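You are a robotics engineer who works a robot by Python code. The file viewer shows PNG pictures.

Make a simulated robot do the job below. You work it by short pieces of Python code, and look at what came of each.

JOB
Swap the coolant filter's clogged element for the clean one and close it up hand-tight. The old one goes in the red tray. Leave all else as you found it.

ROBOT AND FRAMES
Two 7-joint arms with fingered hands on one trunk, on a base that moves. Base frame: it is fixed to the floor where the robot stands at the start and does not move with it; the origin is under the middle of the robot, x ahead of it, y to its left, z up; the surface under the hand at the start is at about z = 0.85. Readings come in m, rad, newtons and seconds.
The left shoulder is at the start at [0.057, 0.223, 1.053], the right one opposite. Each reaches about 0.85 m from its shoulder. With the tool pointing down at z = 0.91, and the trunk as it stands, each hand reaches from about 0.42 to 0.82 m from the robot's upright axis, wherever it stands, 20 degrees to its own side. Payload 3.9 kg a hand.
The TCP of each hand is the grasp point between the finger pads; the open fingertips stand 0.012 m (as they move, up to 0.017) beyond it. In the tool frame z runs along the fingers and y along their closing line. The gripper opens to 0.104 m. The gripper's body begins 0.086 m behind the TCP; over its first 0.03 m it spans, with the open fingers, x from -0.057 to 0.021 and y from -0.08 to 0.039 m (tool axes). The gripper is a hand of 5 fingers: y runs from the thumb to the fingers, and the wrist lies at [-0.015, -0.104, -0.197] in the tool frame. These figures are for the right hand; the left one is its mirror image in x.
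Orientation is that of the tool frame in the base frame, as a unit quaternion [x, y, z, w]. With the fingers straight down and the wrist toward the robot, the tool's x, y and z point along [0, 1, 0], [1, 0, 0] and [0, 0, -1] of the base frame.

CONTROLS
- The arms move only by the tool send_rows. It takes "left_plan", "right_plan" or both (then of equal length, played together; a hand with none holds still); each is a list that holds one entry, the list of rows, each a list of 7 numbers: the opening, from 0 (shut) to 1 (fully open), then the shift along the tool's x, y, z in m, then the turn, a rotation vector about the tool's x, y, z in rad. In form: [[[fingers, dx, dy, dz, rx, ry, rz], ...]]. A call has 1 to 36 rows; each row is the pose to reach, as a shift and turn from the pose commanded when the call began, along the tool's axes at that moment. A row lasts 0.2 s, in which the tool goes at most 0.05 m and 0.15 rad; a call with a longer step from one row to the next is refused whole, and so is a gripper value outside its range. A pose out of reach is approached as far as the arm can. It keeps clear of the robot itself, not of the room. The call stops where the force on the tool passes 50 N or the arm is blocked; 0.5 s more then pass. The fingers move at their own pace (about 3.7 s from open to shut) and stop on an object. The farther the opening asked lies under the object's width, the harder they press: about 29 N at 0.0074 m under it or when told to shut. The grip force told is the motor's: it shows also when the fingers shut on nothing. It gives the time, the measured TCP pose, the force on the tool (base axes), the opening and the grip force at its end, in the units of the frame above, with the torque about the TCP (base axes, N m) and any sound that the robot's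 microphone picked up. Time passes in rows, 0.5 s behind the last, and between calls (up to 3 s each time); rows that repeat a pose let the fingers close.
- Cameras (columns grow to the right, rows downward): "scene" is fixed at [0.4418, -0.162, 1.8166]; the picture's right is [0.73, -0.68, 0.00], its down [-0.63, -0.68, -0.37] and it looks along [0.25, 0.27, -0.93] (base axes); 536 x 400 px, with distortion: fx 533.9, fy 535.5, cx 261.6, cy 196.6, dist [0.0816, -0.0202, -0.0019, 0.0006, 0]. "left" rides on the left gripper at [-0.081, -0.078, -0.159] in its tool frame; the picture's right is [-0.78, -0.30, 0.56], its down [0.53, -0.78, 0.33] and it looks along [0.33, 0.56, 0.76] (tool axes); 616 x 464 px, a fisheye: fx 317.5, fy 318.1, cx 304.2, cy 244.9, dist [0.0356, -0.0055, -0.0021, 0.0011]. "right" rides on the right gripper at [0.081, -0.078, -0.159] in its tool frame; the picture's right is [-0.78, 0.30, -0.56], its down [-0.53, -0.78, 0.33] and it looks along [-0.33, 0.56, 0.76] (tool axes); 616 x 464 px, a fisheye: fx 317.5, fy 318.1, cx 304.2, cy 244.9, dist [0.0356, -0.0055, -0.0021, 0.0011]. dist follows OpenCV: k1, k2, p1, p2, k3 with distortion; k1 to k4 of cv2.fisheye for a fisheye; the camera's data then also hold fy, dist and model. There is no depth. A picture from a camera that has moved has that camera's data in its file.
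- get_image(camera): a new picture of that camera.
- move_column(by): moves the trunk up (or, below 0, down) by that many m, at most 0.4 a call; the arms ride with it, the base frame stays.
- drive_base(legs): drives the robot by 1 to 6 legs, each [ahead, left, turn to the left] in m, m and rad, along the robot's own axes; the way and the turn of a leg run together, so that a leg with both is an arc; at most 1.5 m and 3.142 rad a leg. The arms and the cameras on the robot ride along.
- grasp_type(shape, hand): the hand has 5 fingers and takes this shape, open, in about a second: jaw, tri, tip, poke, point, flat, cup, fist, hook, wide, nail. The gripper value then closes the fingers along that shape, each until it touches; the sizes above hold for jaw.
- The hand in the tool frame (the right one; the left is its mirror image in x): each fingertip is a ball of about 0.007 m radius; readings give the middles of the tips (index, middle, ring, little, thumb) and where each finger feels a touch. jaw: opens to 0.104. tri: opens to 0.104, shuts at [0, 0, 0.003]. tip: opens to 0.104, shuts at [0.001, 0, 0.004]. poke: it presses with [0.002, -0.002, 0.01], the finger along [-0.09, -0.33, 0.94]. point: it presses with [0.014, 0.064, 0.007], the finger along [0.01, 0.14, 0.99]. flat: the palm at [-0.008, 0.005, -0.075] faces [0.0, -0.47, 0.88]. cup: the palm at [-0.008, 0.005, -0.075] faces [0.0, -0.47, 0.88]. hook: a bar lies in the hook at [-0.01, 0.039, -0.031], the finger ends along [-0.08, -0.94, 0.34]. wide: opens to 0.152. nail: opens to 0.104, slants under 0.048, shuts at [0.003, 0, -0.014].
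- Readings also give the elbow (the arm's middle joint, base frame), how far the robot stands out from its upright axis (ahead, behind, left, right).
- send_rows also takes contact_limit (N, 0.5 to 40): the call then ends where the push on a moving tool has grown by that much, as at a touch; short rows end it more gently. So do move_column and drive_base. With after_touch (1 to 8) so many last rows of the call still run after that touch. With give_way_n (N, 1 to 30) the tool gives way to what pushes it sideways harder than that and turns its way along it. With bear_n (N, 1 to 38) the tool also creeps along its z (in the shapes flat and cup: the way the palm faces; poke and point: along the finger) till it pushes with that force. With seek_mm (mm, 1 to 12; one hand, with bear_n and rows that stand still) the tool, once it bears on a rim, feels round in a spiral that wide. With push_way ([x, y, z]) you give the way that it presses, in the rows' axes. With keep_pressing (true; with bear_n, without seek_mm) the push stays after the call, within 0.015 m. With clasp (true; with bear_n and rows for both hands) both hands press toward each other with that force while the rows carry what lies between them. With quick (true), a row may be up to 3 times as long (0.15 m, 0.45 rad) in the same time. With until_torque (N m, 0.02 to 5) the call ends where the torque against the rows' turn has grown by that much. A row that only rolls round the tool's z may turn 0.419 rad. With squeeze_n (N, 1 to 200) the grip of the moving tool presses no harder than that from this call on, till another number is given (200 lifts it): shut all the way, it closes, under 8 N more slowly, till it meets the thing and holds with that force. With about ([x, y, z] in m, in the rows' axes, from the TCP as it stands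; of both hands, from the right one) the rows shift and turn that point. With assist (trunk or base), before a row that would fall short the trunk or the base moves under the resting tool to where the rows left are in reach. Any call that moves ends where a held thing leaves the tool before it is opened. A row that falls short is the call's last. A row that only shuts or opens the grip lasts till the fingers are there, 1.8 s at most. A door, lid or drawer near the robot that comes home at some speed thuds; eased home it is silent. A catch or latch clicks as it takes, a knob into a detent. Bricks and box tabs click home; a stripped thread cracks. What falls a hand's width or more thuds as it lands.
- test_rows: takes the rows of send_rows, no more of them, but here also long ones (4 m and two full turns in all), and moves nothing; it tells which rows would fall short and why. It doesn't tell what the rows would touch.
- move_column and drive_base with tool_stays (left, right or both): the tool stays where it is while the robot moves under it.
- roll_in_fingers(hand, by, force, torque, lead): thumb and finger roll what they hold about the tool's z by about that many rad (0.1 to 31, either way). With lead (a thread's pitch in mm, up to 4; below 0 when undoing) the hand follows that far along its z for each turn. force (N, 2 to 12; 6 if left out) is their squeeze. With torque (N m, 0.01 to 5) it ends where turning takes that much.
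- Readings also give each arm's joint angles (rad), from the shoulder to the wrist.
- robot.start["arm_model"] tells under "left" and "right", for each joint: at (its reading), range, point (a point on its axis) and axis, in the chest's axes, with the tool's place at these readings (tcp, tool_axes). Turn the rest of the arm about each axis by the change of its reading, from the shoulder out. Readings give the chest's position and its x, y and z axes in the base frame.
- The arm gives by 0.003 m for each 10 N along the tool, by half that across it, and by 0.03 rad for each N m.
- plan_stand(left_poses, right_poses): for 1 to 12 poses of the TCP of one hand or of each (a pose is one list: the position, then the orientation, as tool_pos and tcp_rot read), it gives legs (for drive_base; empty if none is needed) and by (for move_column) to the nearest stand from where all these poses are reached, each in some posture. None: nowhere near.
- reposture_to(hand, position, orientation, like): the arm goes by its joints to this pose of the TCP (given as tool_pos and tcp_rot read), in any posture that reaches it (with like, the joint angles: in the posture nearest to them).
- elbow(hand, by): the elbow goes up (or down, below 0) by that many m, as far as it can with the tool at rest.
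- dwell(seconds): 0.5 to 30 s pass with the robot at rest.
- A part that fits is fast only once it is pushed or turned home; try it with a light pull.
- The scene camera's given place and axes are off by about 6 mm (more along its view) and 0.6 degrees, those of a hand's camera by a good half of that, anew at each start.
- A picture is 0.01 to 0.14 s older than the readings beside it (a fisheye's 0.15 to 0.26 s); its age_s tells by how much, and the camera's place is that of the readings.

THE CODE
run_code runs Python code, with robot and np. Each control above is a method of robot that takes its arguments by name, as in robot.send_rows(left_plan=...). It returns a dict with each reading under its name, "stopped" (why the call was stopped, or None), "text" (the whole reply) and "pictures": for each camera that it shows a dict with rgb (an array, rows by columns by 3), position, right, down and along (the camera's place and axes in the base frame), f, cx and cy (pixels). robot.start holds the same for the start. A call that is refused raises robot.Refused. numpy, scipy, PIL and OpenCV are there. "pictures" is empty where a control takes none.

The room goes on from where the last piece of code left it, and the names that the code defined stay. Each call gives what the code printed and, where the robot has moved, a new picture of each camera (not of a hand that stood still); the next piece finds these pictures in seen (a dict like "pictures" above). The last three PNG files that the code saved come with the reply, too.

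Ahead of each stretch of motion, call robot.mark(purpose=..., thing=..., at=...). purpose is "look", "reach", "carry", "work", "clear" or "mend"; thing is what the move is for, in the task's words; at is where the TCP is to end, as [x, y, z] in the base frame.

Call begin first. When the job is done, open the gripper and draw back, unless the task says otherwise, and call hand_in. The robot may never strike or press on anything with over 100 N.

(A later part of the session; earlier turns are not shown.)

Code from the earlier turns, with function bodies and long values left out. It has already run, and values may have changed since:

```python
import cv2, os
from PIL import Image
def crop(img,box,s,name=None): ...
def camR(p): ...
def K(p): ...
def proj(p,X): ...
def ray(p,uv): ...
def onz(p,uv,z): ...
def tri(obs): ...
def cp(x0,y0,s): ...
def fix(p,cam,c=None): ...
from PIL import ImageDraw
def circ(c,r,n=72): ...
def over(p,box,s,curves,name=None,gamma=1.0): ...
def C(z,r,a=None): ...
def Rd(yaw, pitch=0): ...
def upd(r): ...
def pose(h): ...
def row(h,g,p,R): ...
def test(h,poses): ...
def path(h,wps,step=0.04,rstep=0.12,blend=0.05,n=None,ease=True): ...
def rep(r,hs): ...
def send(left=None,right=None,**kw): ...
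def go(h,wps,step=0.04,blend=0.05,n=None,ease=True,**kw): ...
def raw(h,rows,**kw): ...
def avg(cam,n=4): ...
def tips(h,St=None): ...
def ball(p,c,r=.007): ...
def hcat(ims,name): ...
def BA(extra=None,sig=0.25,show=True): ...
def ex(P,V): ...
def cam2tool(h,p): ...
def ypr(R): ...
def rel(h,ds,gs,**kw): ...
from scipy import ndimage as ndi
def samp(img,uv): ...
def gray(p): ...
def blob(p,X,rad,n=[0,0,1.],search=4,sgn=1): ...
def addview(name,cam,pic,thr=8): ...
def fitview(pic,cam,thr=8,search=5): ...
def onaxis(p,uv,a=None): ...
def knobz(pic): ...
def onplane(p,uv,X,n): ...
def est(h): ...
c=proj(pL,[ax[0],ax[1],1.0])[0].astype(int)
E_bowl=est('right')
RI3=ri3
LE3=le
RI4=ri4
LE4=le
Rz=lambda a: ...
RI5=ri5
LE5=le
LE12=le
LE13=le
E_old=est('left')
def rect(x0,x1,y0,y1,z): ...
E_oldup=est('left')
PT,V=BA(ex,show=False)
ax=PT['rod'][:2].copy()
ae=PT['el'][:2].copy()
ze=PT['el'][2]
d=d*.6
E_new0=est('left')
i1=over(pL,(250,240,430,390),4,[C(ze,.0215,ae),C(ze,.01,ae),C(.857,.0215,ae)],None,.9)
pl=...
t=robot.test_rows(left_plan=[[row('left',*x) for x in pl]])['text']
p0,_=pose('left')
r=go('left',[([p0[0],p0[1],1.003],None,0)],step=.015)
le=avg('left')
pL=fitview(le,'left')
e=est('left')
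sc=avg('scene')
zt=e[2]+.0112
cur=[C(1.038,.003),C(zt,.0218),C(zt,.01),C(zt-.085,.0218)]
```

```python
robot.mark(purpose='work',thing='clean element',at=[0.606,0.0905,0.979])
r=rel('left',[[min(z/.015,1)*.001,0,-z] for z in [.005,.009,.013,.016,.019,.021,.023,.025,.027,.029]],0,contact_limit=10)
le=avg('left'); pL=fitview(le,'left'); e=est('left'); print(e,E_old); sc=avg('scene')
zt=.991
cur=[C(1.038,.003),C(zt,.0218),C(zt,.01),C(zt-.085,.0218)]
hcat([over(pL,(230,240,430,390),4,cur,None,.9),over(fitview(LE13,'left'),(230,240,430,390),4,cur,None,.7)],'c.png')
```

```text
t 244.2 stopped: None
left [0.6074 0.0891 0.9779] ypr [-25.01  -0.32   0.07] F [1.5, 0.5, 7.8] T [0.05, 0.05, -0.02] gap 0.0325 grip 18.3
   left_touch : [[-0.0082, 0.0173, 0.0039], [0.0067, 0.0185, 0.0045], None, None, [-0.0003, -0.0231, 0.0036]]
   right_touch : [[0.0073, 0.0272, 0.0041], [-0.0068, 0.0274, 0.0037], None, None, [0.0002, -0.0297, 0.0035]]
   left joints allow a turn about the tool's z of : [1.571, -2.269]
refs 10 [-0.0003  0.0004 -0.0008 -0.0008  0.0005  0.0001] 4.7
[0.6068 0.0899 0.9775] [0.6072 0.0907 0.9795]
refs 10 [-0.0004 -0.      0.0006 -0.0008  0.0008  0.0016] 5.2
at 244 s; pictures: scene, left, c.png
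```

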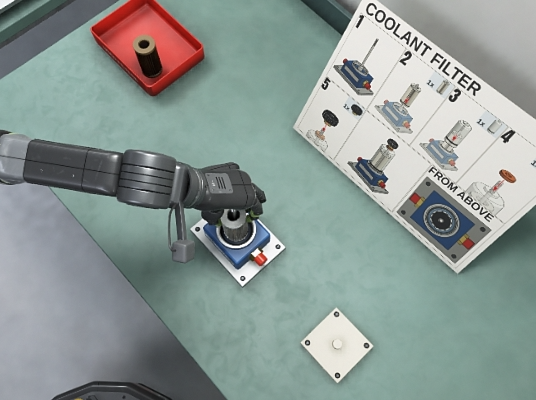

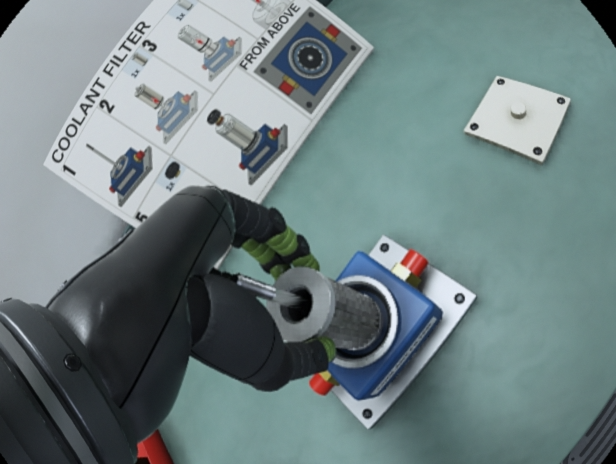

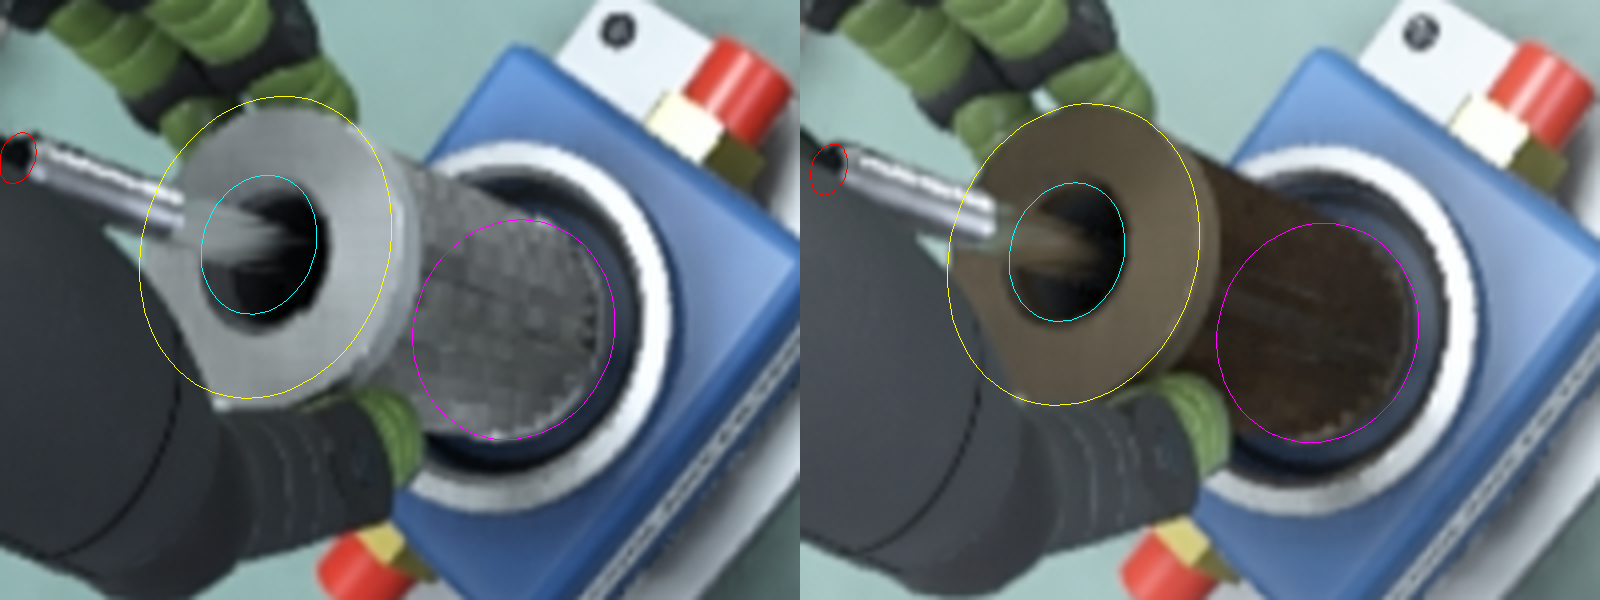

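```python
robot.mark(purpose='clear',thing='clean element',at=[0.606,0.0905,1.065])
r=rel('left',[[0,0,z] for z in [.003,.008,.022,.042,.062,.08,.09]],[.6,.62,.64,.66,.66,.66,.66])
le=avg('left'); pL=fitview(le,'left'); sc=avg('scene'); ri=avg('right')
p12=fitview(LE12,'left')
def edgefit(p,X,rad,sgn=None,search=4):
    t=np.linspace(0,2*np.pi,90,endpoint=False)[:,None]
    c=proj(p,X)[0]; e=proj(p,X+rad*np.c_[np.cos(t),np.sin(t),0*t]); u=(e-c);u/=np.linalg.norm(u,axis=1,keepdims=True)
    d=np.stack(np.meshgrid(*[np.arange(-search,search+.01,.1)]*2),-1).reshape(-1,1,2)
    df=0
    for k in range(3):
        g=ndi.gaussian_filter(np.asarray(p['rgb'],float)[...,k],.6); df=df+np.abs(samp(g,e+u*.9+d)-samp(g,e-u*.9+d))
    i=np.sqrt(df).mean(1).argmax(); return c+d[i,0]
for p in (p12,pL): print(onaxis(p,edgefit(p,np.r_[ax,.991],.0217)))
hcat([over(pL,(280,260,430,390),5,cur,None,.9),over(p12,(280,260,430,390),5,cur,None,.7)],'c.png')
hcat([over(RI5,(200,220,370,400),4.5,[],None,.7),over(ri,(200,220,370,400),4.5,[],None,.7)],'b.png')
```

```text
t 246.1 stopped: None
left [0.6084 0.0899 1.0626] ypr [-25.07   0.04   0.16] F [0.3, -0.7, 0.8] T [0.04, -0.02, -0.02] gap 0.0686 grip 0.0
   right_touch : [[0.0064, 0.0271, 0.004], [-0.008, 0.0271, 0.004], None, None, [0.0024, -0.0298, 0.0032]]
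   left joints allow a turn about the tool's z of : [1.396, -1.92]
refs 11 [-0.0001  0.0004 -0.0005  0.0033  0.0003  0.0005] 5.0
refs 11 [-0.0003 -0.0003  0.0003 -0.0013  0.001  -0.0002] 3.9
[0.606  0.0908 0.9896]
[0.6061 0.0905 0.9903]
at 246 s; pictures: scene, left, c.png, b.png
```

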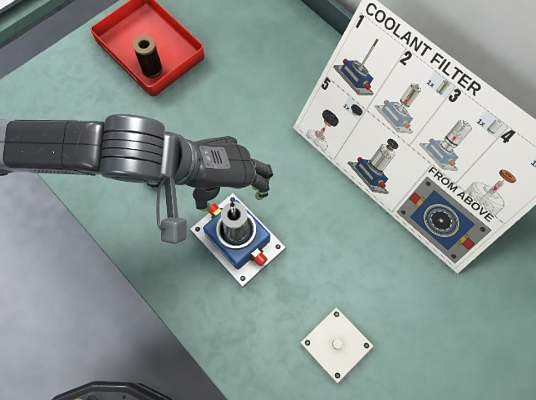

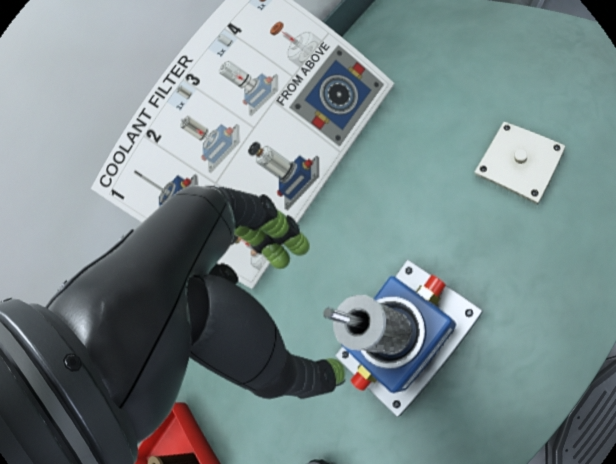

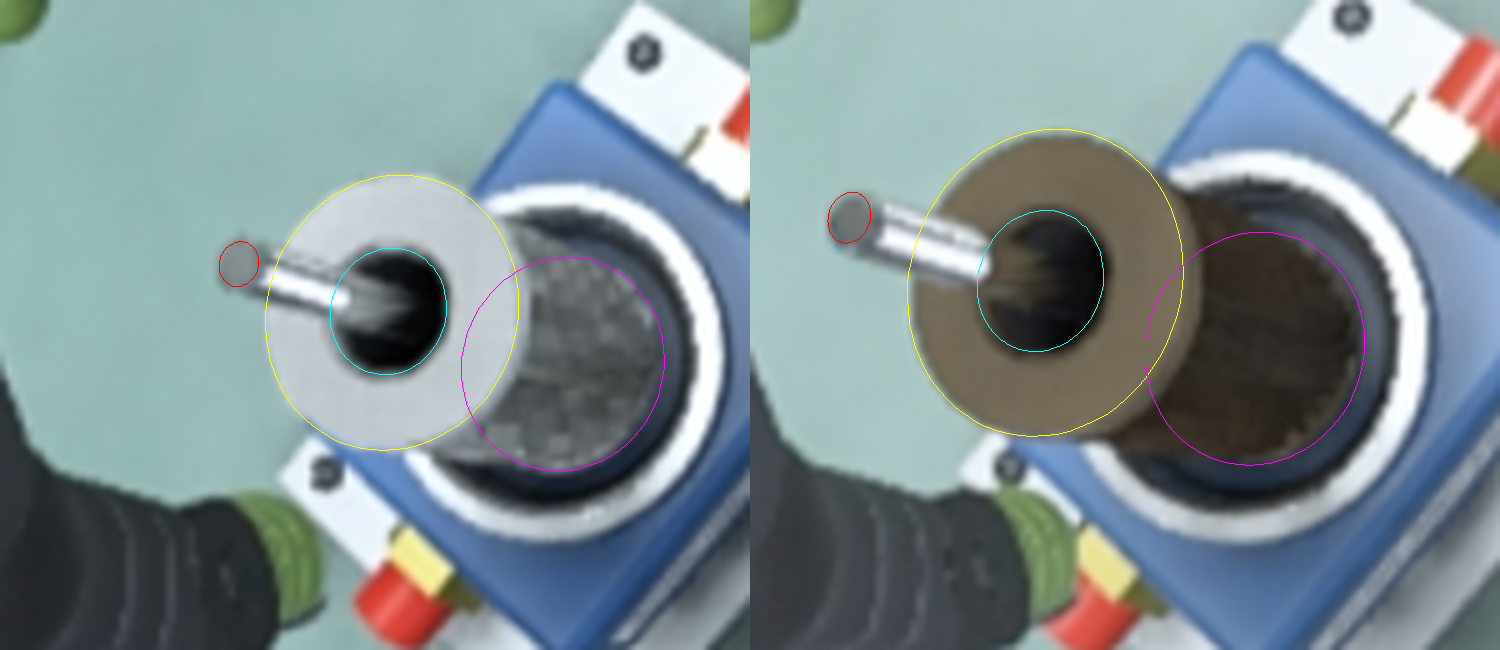

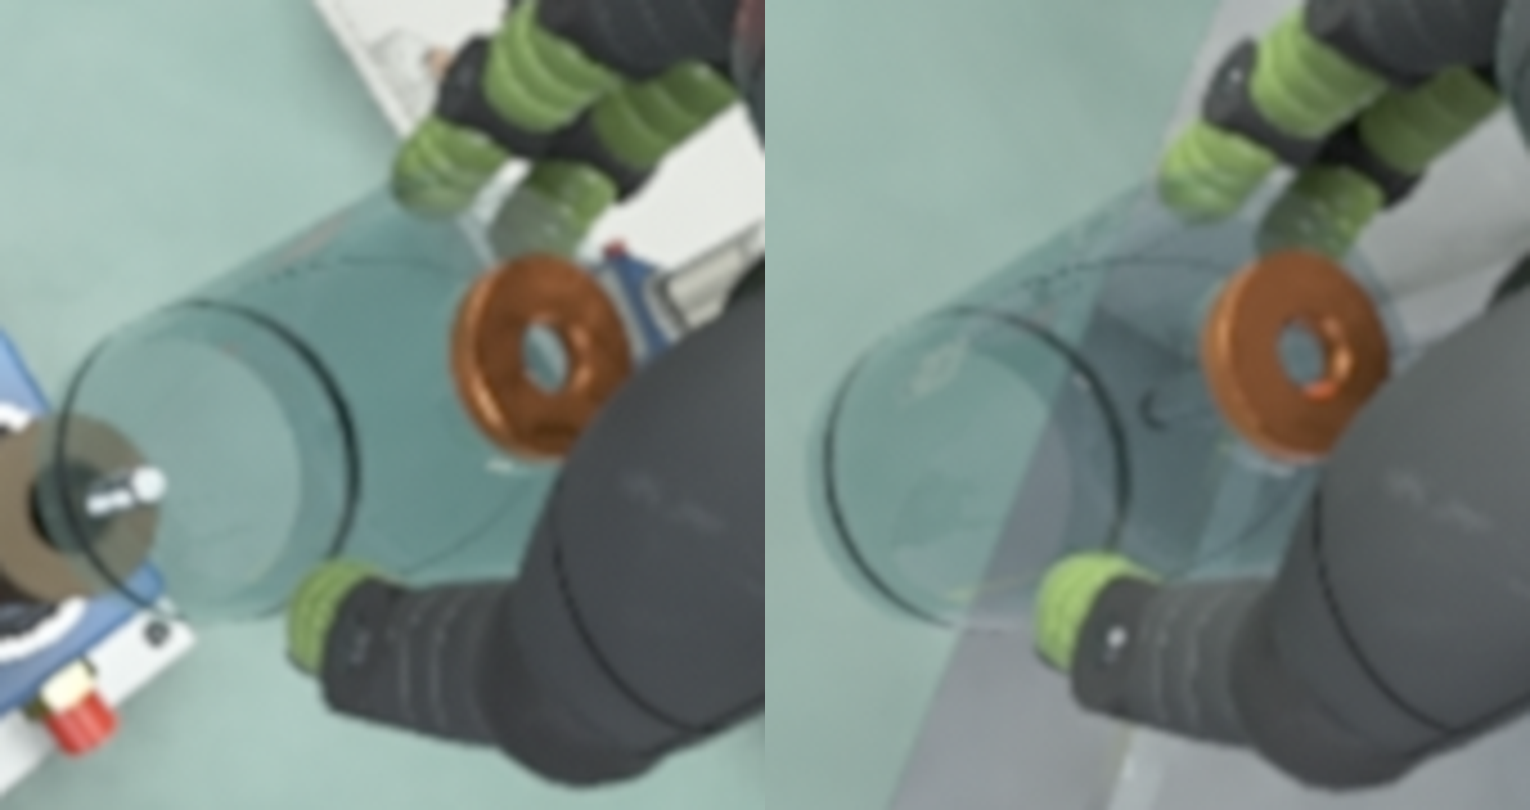

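```python
robot.mark(purpose='carry',thing='filter bowl with its washer',at=[0.606,0.091,0.995])
pr=path('right',[([.59,-.08,1.146],Rd(18),0),([.6064,.0912,1.146],Rd(30),0)],step=.025,blend=.1)
pr.append(pr[-1]); n=len(pr)
pl=path('left',[([.60,.13,1.078],Rd(-25),.66),([.57,.30,1.07],Rd(-25),.66)],n=10); pl+= [pl[-1]]*(n-10)
t=robot.test_rows(left_plan=[[row('left',*x) for x in pl]],right_plan=[[row('right',*x) for x in pr]])['text']; assert t.startswith('every'),t
r=send(left=pl,right=pr)
ri=avg('right'); le=avg('left'); pL=fitview(le,'left'); pR=fitview(ri,'right'); e=est('right'); print(e); dz=e[2]-E_bowl[2]
cur=[C(.908+dz,.028),C(1.038,.003),C(1.0193+dz,.013)]
hcat([over(pR,(200,220,370,400),4.5,cur,None,.7),over(pL,(c[0]-110,0,c[0]+50,200),4.5,cur,None,.7)],'c.png')
```

```text
t 251.9 stopped: None
left [0.5697 0.2999 1.0703] ypr [-25.07   0.     0.  ] F [0.3, -0.1, 0.5] T [-0.02, 0.02, 0.01] gap 0.0686 grip 0.0
right [0.6087 0.0901 1.1456] ypr [29.84  0.04 -0.16] F [-0.4, -0.4, -1.8] T [0.02, 0.0, 0.0] gap 0.0458 grip 20.2
   right_touch : [[0.0062, 0.0255, 0.0039], [-0.008, 0.0273, 0.0039], None, None, [0.0003, -0.0296, 0.0031]]
   left joints allow a turn about the tool's z of : [1.396, -2.443]
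   right joints allow a turn about the tool's z of : [0.698, -0.524]
refs 9 [ 0.0003  0.0008 -0.0006 -0.0002 -0.0009 -0.0009] 5.0
refs 6 [-0.0001 -0.0003 -0.0007  0.0001 -0.0017 -0.    ] 4.9
[0.6076 0.091  1.1455]
at 252 s; pictures: scene, right, left, c.png
```

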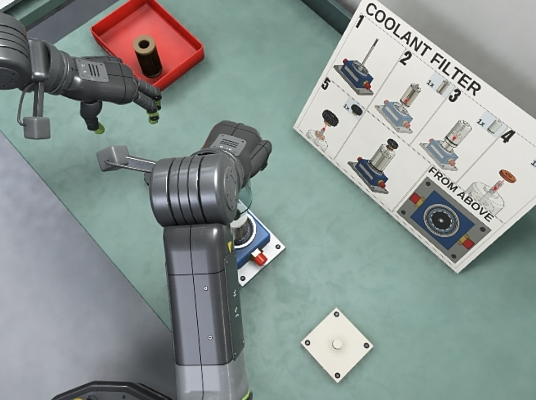

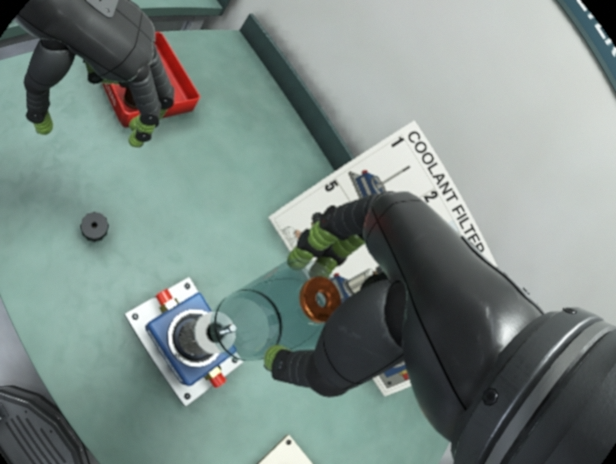

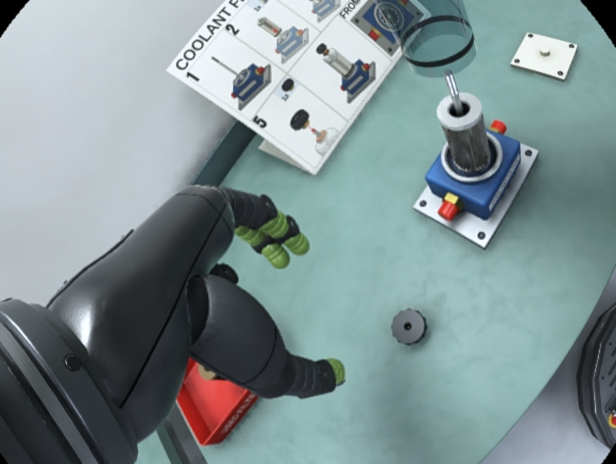

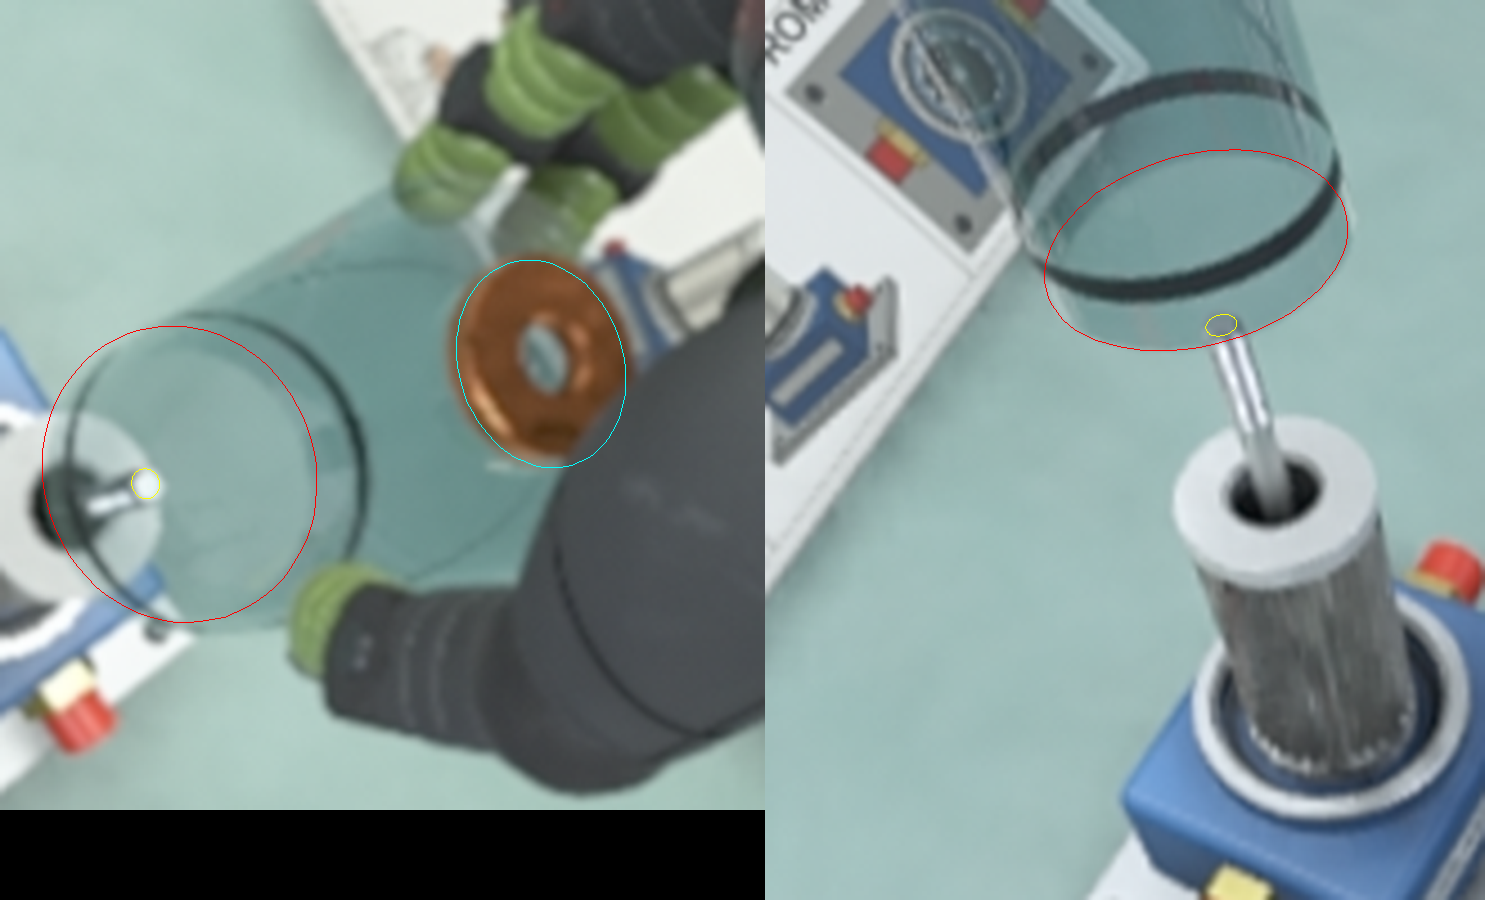

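```python
from scipy.optimize import minimize
def bandscore(p):
    g=gray(p); return ndi.gaussian_filter(g,3.0)-ndi.gaussian_filter(g,.9)
def fitband(ps,X0,r=.028):
    sc=[bandscore(p) for p in ps]
    def f(x):
        Cc=circ(X0+x*1e-3,r,120)
        return -sum(np.sqrt(np.clip(samp(s,proj(p,Cc)),0,None)).mean() for p,s in zip(ps,sc))
    g=np.stack(np.meshgrid(*[np.arange(-4,4.1,1)]*3),-1).reshape(-1,3); x0=g[np.argmin([f(x) for x in g])]
    s=minimize(f,x0,method='Nelder-Mead',options=dict(initial_simplex=np.r_[[x0],x0+.5*np.eye(3)])); return X0+s.x*1e-3,s.fun
def copper(p):
    a=np.asarray(p['rgb'],float); return (a[...,0]-a[...,2])/(a.sum(2)+30)
def washer_sil(p,X,r=.0132,th=.0035):
    pts=np.r_[proj(p,circ(X-[0,0,.0004],r,90)),proj(p,circ(X-[0,0,th],r,90))].astype(np.float32)
    h=cv2.convexHull(pts)[:,0]; h=np.r_[h,h[:1]]; s=np.r_[0,np.cumsum(np.linalg.norm(np.diff(h,axis=0),axis=1))]
    u=np.linspace(0,s[-1],80,endpoint=False); e=np.c_[np.interp(u,s,h[:,0]),np.interp(u,s,h[:,1])]
    n=e-e.mean(0); return e,n/np.linalg.norm(n,axis=1,keepdims=True)
def fitwasher(ps,X0):
    sc=[ndi.gaussian_filter(np.clip(copper(p),0,.25),.7) for p in ps]
    def f(x):
        t=0
        for p,s in zip(ps,sc):
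            e,n=washer_sil(p,X0+x*1e-3); t-=np.clip(samp(s,e-n)-samp(s,e+n),0,None).mean()
        return t
    g=np.stack(np.meshgrid(*[np.arange(-3,3.1,1)]*3),-1).reshape(-1,3); x0=g[np.argmin([f(x) for x in g])]
    s=minimize(f,x0,method='Nelder-Mead',options=dict(initial_simplex=np.r_[[x0],x0+.5*np.eye(3)],fatol=1e-6)); return X0+s.x*1e-3,s.fun
p5R,p5L=fitview(RI5,'right'),fitview(LE5,'left')
print('band before',fitband([p5R,p5L],np.r_[ax,1.071]))
bn,_=fitband([pR,pL],np.r_[ax,1.071]); print('band now',bn,_)
p4R,p4L=fitview(RI4,'right'),fitview(LE4,'left'); p3R,p3L=fitview(RI3,'right'),fitview(LE3,'left')
W3=fitwasher([p3R,p3L],np.r_[ax,1.0193]); W4=fitwasher([p4R,p4L],np.r_[ax,1.0535]); print(W3,W4)
print('band 4',fitband([p4R,p4L],np.r_[ax,.956]))
Wc=camR(p4R)@(W4[0]-p4R['position'])
for p in (p5R,pR): print('washer',p['position']+Wc@camR(p), fitwasher([p],p['position']+Wc@camR(p)))
```

```text
refs 6 [-0.     -0.0002 -0.0011  0.0002 -0.0002  0.0027] 7.2
refs 9 [ 0.      0.0001 -0.0001 -0.001   0.0013  0.0003] 3.9
band before (array([0.6064, 0.0908, 1.0705]), np.float64(-7.51171674252077))
band now [0.6062 0.0893 1.0722] -7.427174084790537
refs 3 [-0.0004  0.0006  0.0004  0.0024  0.0018  0.0011] 4.0
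refs 7 [ 0.0001 -0.0001 -0.0001 -0.0008  0.0009 -0.0001] 3.8
refs 3 [-0.0001  0.0002 -0.0004  0.0003  0.001   0.0012] 2.1
refs 7 [-0.0002 -0.0001  0.0001 -0.0002  0.0009 -0.0001] 2.8
(array([0.6068, 0.0901, 1.018 ]), np.float64(-0.19186838623894215)) (array([0.608 , 0.0891, 1.051 ]), np.float64(-0.22935457454089175))
band 4 (array([0.6033, 0.0917, 0.9573]), np.float64(-3.6344278712642932))
washer [0.6092 0.0899 1.1675] (array([0.6116, 0.0891, 1.1646]), np.float64(-0.12874213464292966))
washer [0.6089 0.0905 1.1682] (array([0.6106, 0.0898, 1.1662]), np.float64(-0.13005353201964107))
at 252 s; pictures: none, as the robot has not moved
```

```python
def relr(h,ds,ws,g,**kw):
    p0,Rc=pose(h)
    return raw(h,[[g,*(Rc.T@np.array(d,float)),*(Rc.T@np.array(w,float))] for d,w in zip(ds,ws)],**kw)
zs=[.006,.017,.03,.043,.054,.06]
r=relr('right',[[-.0006*z/.06,0,-z] for z in zs],[np.array([.013,-.008,0])*z/.06 for z in zs],0)
ri=avg('right'); le=avg('left'); pL=fitview(le,'left'); pR=fitview(ri,'right'); e=est('right'); print(e); dz=e[2]-E_bowl[2]
bn,_=fitband([pR,pL],np.r_[ax,.9218+dz]); print(bn,_)
assert np.linalg.norm(bn[:2]-ax)<.003
D=e[2]-1.032
r=rel('right',[[0,0,-D*f] for f in np.linspace(0,1,12)[1:]]+[[0,0,-D]],0,contact_limit=4)
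ri=avg('right'); le=avg('left'); pL=fitview(le,'left'); pR=fitview(ri,'right'); e=est('right'); print(e); dz=e[2]-E_bowl[2]
axl=np.c_[np.tile(ax,(20,1)),np.linspace(.99,1.07,20)]
cur=[C(1.038,.003),axl,C(1.0193+dz,.013)]
hcat([over(pR,(270,265,350,335),9,cur,None,.7),over(pL,(410,30,485,120),9,cur,None,.7)],'c.png')
cur=[C(1.038,.003),axl,C(1.0535,.013)]
hcat([over(p4R,(270,265,350,335),9,cur,None,.7),over(p4L,(410,30,485,120),9,cur,None,.7)],'b.png')
print(fitwasher([pR,pL],np.r_[ax,1.0193+dz]))
```

```text
t 253.5 stopped: None
right [0.6063 0.0934 1.0845] ypr [29.74 -0.71  0.15] F [-0.1, 0.4, -1.2] T [0.0, -0.04, -0.02] gap 0.0458 grip 20.8
   right_touch : [[0.0066, 0.0255, 0.0043], [-0.0084, 0.0264, 0.0042], None, None, [0.0003, -0.03, 0.0027]]
   right joints allow a turn about the tool's z of : [0.873, -0.873]
refs 6 [ 0.0008 -0.0005 -0.      0.0004 -0.0024 -0.0008] 4.8
refs 5 [ 0.0004  0.     -0.0005  0.0008 -0.0016  0.003 ] 3.9
[0.6061 0.0934 1.085 ]
[0.6058 0.0909 1.0134] -7.070873425166404
t 256.5 stopped: None
right [0.6056 0.0938 1.0324] ypr [29.74 -0.75  0.3 ] F [-0.1, 0.0, -0.7] T [-0.01, -0.01, -0.02] gap 0.0456 grip 20.1
   right_touch : [[0.0067, 0.0254, 0.0036], [-0.0064, 0.0274, 0.0043], None, None, [0.0, -0.03, 0.0027]]
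   right joints allow a turn about the tool's z of : [1.047, -1.047]
refs 7 [ 0.001  -0.0002 -0.0003 -0.0003 -0.0014 -0.0012] 5.7
refs 3 [ 0.0005 -0.0004 -0.0008 -0.0007 -0.0013  0.0003] 4.5
[0.6053 0.093  1.0324]
(array([0.6057, 0.0907, 1.0574]), np.float64(-0.24587620076628014))
at 256 s; pictures: scene, right, c.png, b.png
```

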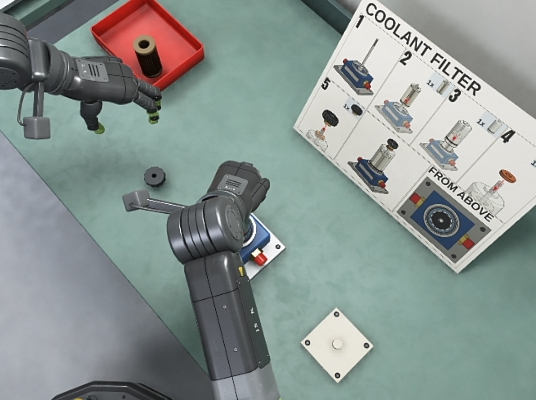

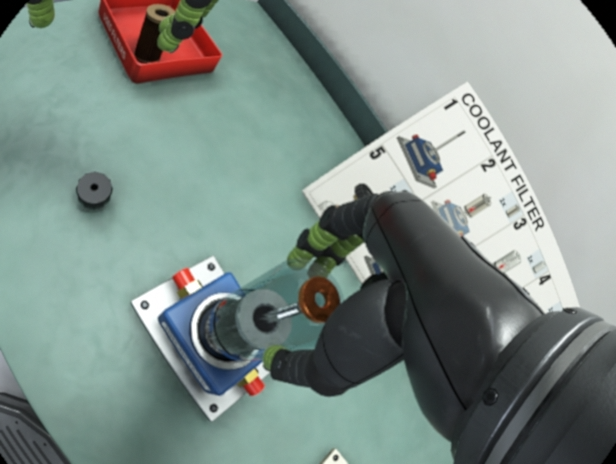

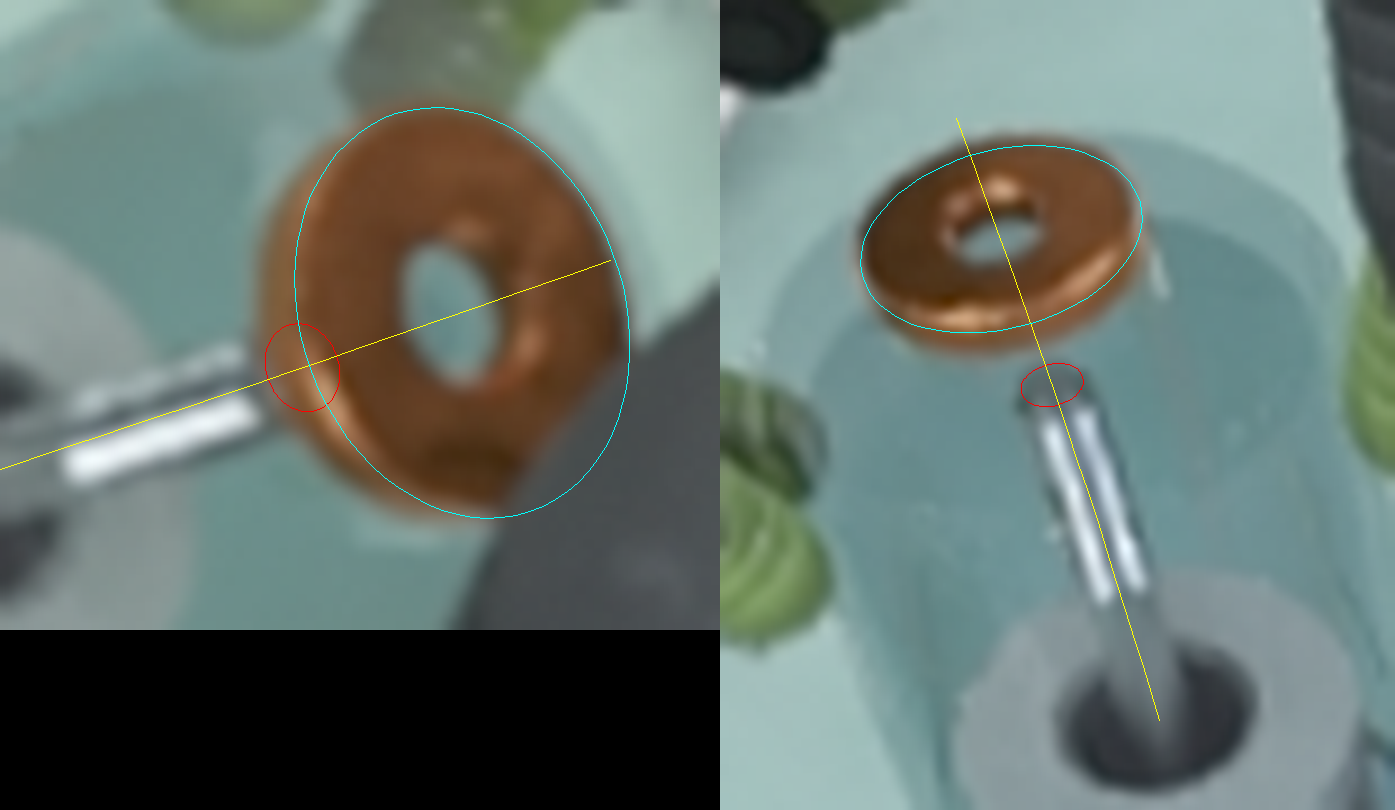

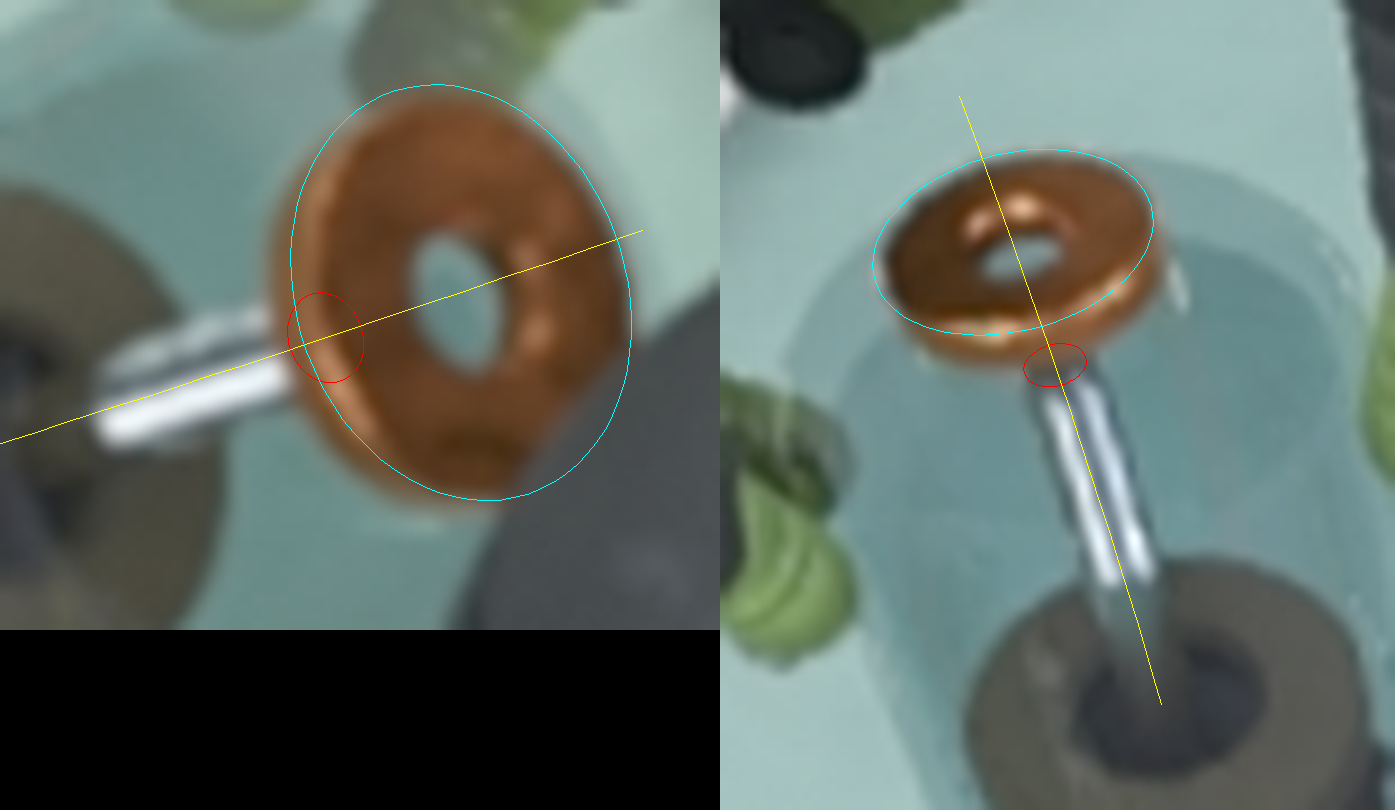

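```python
r=rel('right',[[0,0,-z] for z in [.003,.006,.009,.011,.013,.015,.017,.019,.021]],0,contact_limit=4)
ri=avg('right'); le=avg('left'); pL=fitview(le,'left'); pR=fitview(ri,'right'); e=est('right'); print(e); dz=e[2]-E_bowl[2]
cur=[C(1.038,.003),C(1.0193+dz,.013),C(.908+dz,.028)]
hcat([over(pR,(190,255,360,385),5,cur,None,.7),over(pL,(410,40,520,200),5.5,cur,None,.7)],'c.png')
print(fitwasher([pR,pL],np.r_[ax,1.0193+dz]))
```

```text
t 258.1 stopped: stopped in row 6 (right hand): the force on the tool changed by as much as was asked; the commanded pose now lies on the row's line, as far along as the tool got
right [0.606  0.0914 1.0241] ypr [29.74 -0.75  0.3 ] F [1.6, 0.9, -0.1] T [0.01, 0.01, 0.02] gap 0.0457 grip 20.0
   right_touch : [[0.0062, 0.0269, 0.0042], [-0.0074, 0.0268, 0.0036], None, None, [-0.0002, -0.0301, 0.0029]]
   right joints allow a turn about the tool's z of : [1.222, -1.047]
   stopped in row 6 (right hand) : the force on the tool changed by as much as was asked; the commanded pose now lies on the row's line, as far along as the tool got
refs 7 [ 0.0009 -0.0001 -0.0002  0.0003 -0.0016 -0.001 ] 4.0
refs 3 [ 0.0003 -0.     -0.0006  0.0004 -0.0011  0.0008] 3.1
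[0.6057 0.0913 1.0241]
(array([0.6065, 0.0894, 1.0482]), np.float64(-0.2558118206955647))
at 258 s; pictures: scene, right, c.png
```

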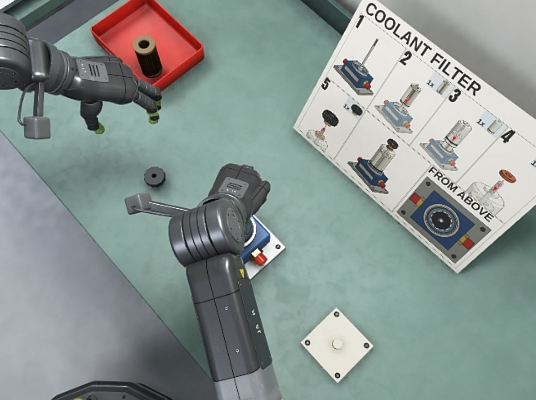

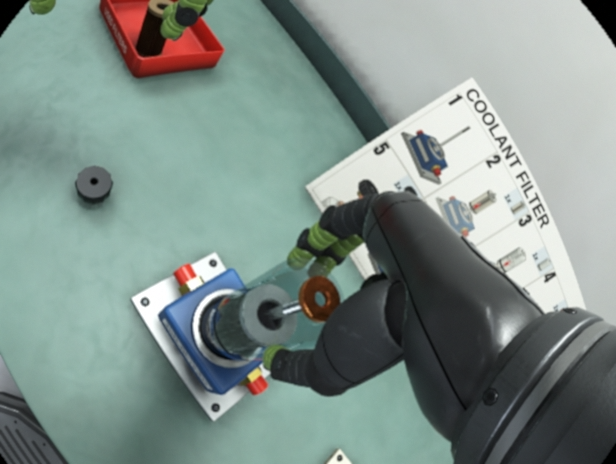

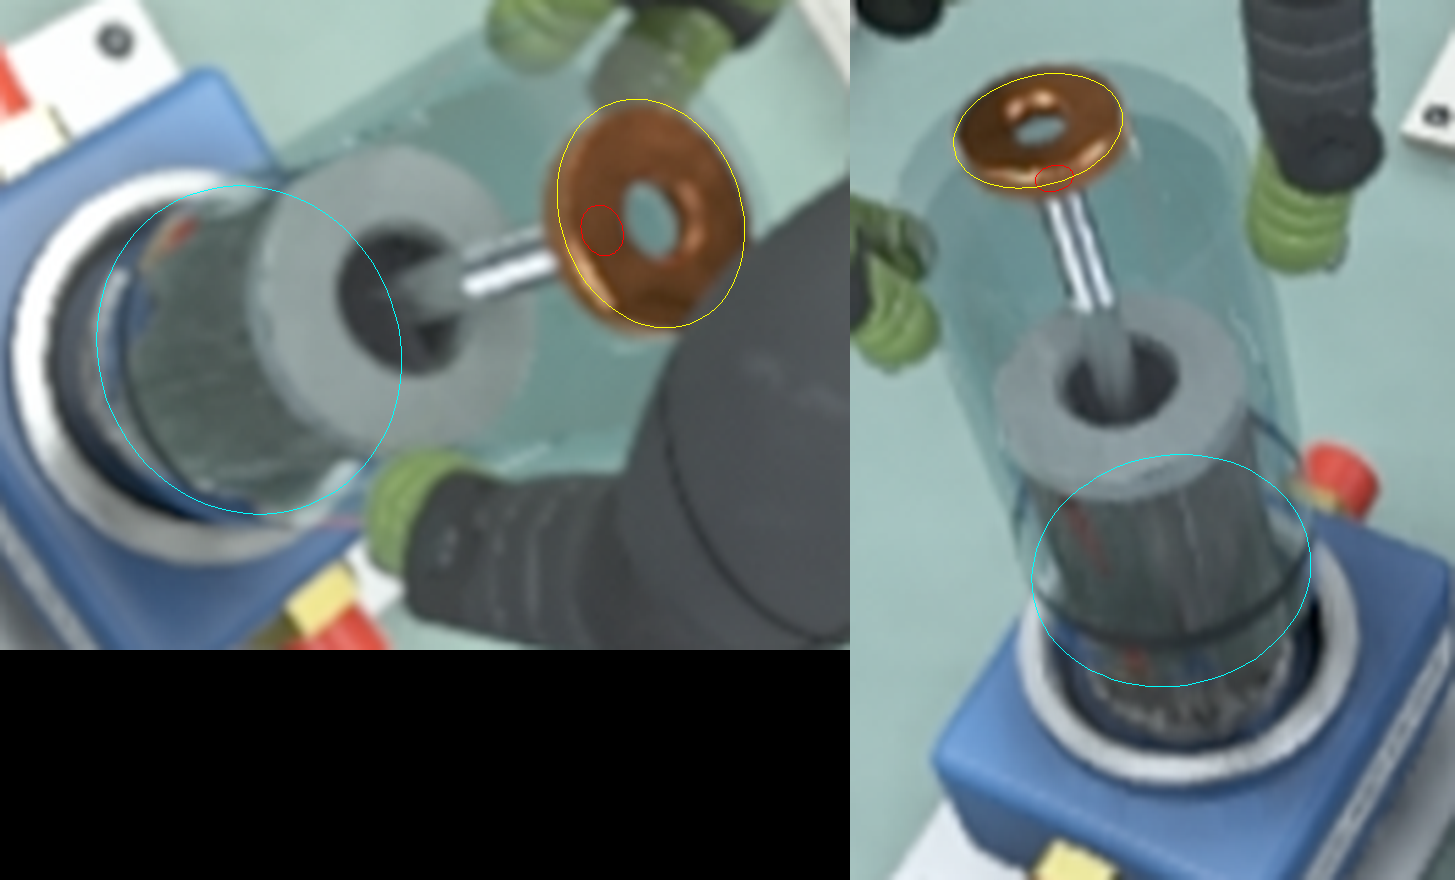

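```python
def rectify(p,X,w=.04,h=.035,s=9000):
    v=X-p['position'];v/=np.linalg.norm(v);a=np.cross(v,[0,0,1.]);a/=np.linalg.norm(a);b=np.cross(v,a)
    xs=np.arange(-w,w,1/s);ys=np.arange(-h,h,1/s);Gx,Gy=np.meshgrid(xs,ys)
    uv=proj(p,X+Gx.reshape(-1,1)*a+Gy.reshape(-1,1)*b).reshape(*Gx.shape,2).astype(np.float32)
    im=cv2.remap(np.asarray(p['rgb'],np.float32),uv[...,0],uv[...,1],cv2.INTER_CUBIC)
    return im,a
def show_rect(p,X,marks=(-.0283,-.0132,0,.0132,.0283),lo=40,hi=200,**k):
    im,a=rectify(p,X,**k); s=k.get('s',9000)
    I=Image.fromarray(np.clip((im-lo)/(hi-lo)*255,0,255).astype(np.uint8)); d=ImageDraw.Draw(I)
    for m in marks:
        for y in range(0,I.height,16): d.line([(I.width/2+m*s,y),(I.width/2+m*s,y+4)],fill='yellow')
    print('right of picture =',a); return I
hcat([show_rect(pR,np.r_[ax,1.008+dz]),show_rect(pL,np.r_[ax,1.008+dz])],'c.png')
hcat([show_rect(V['r2'],np.r_[ax,1.008]),show_rect(V['l11'],np.r_[ax,1.008])],'b.png')
```

```text
right of picture = [-0.2804 -0.9599  0.    ]
right of picture = [-0.7685 -0.6399  0.    ]
right of picture = [-0.2792 -0.9602  0.    ]
right of picture = [-0.7697 -0.6384  0.    ]
at 258 s; pictures: c.png, b.png
```

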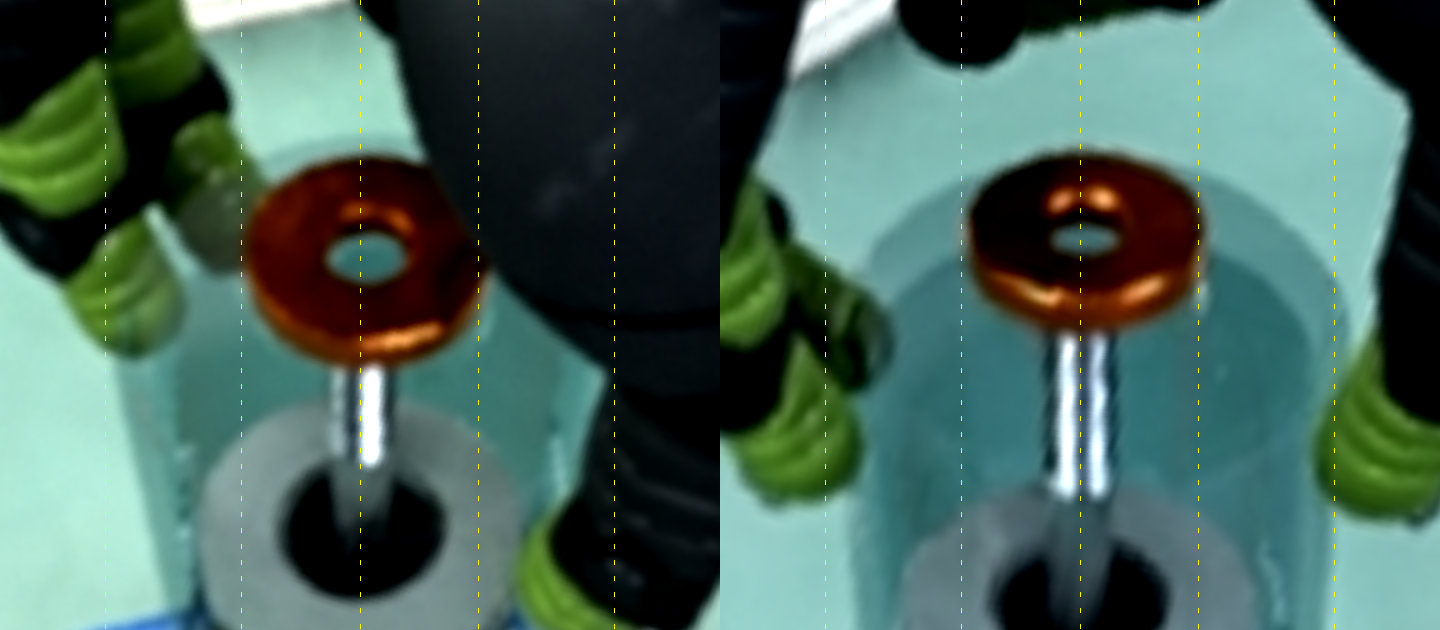

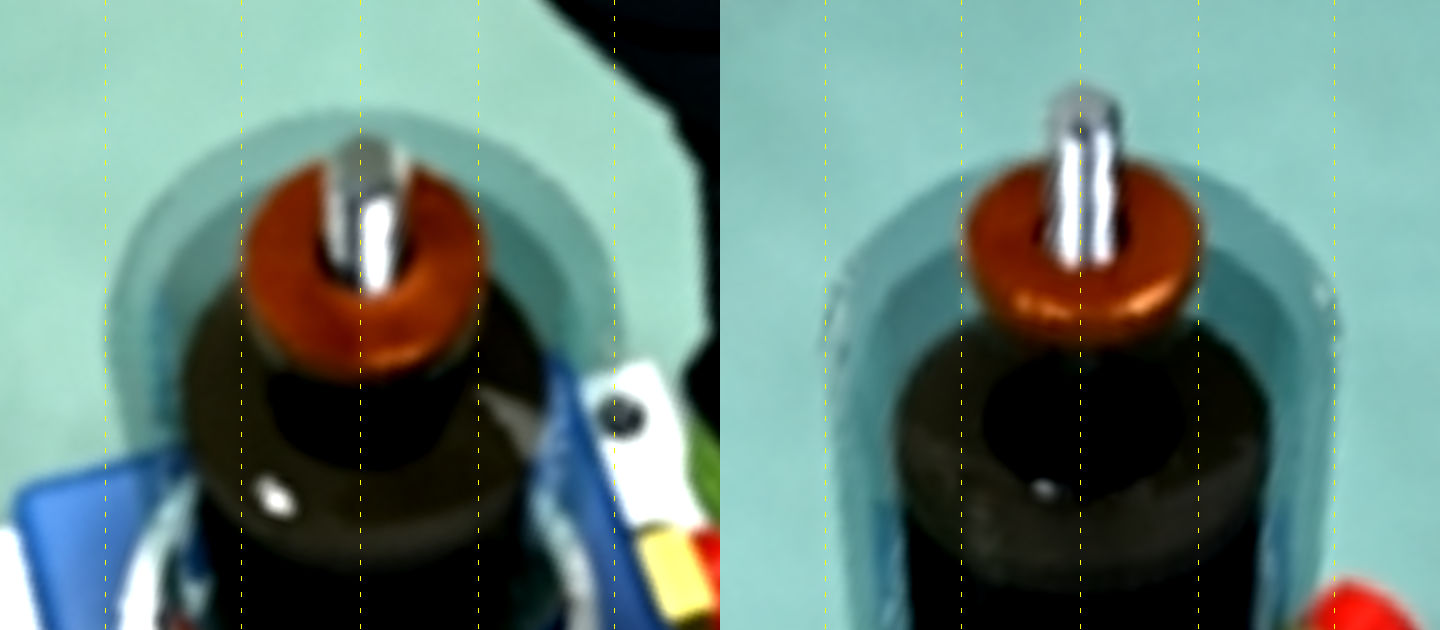

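```python
r=rel('right',[[.001,.0009,-z] for z in [0,.0015,.003,.005,.007,.009,.011,.013]],0,contact_limit=6)
ri=avg('right'); le=avg('left'); pL=fitview(le,'left'); pR=fitview(ri,'right'); e=est('right'); print(e); dz=e[2]-E_bowl[2]
print(fitwasher([pR,pL],np.r_[ax,1.0193+dz]))
hcat([show_rect(pR,np.r_[ax,1.008+dz]),show_rect(pL,np.r_[ax,1.008+dz])],'c.png')
hcat([show_rect(pR,np.r_[ax,.915],w=.045,s=8000,lo=0),show_rect(pL,np.r_[ax,.915],w=.045,s=8000,lo=0)],'b.png')
```

```text
t 260.1 stopped: None
right [0.6067 0.0919 1.0116] ypr [29.74 -0.75  0.3 ] F [1.0, -0.7, -1.1] T [0.02, -0.06, 0.01] gap 0.046 grip 20.1
   right_touch : [[0.0071, 0.0255, 0.004], [-0.0069, 0.0275, 0.0034], None, None, [-0.0005, -0.0303, 0.0031]]
   right joints allow a turn about the tool's z of : [1.222, -1.047]
refs 7 [ 0.0008 -0.0002 -0.0002 -0.     -0.0014 -0.0012] 6.0
refs 3 [ 0.0008 -0.0003 -0.001  -0.0014 -0.0025  0.0018] 7.8
[0.6062 0.0918 1.011 ]
(array([0.6068, 0.0899, 1.0355]), np.float64(-0.2344475507757943))
right of picture = [-0.2859 -0.9583  0.    ]
right of picture = [-0.7675 -0.641   0.    ]
right of picture = [-0.2859 -0.9583  0.    ]
right of picture = [-0.7675 -0.641   0.    ]
at 260 s; pictures: scene, right, c.png, b.png
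```

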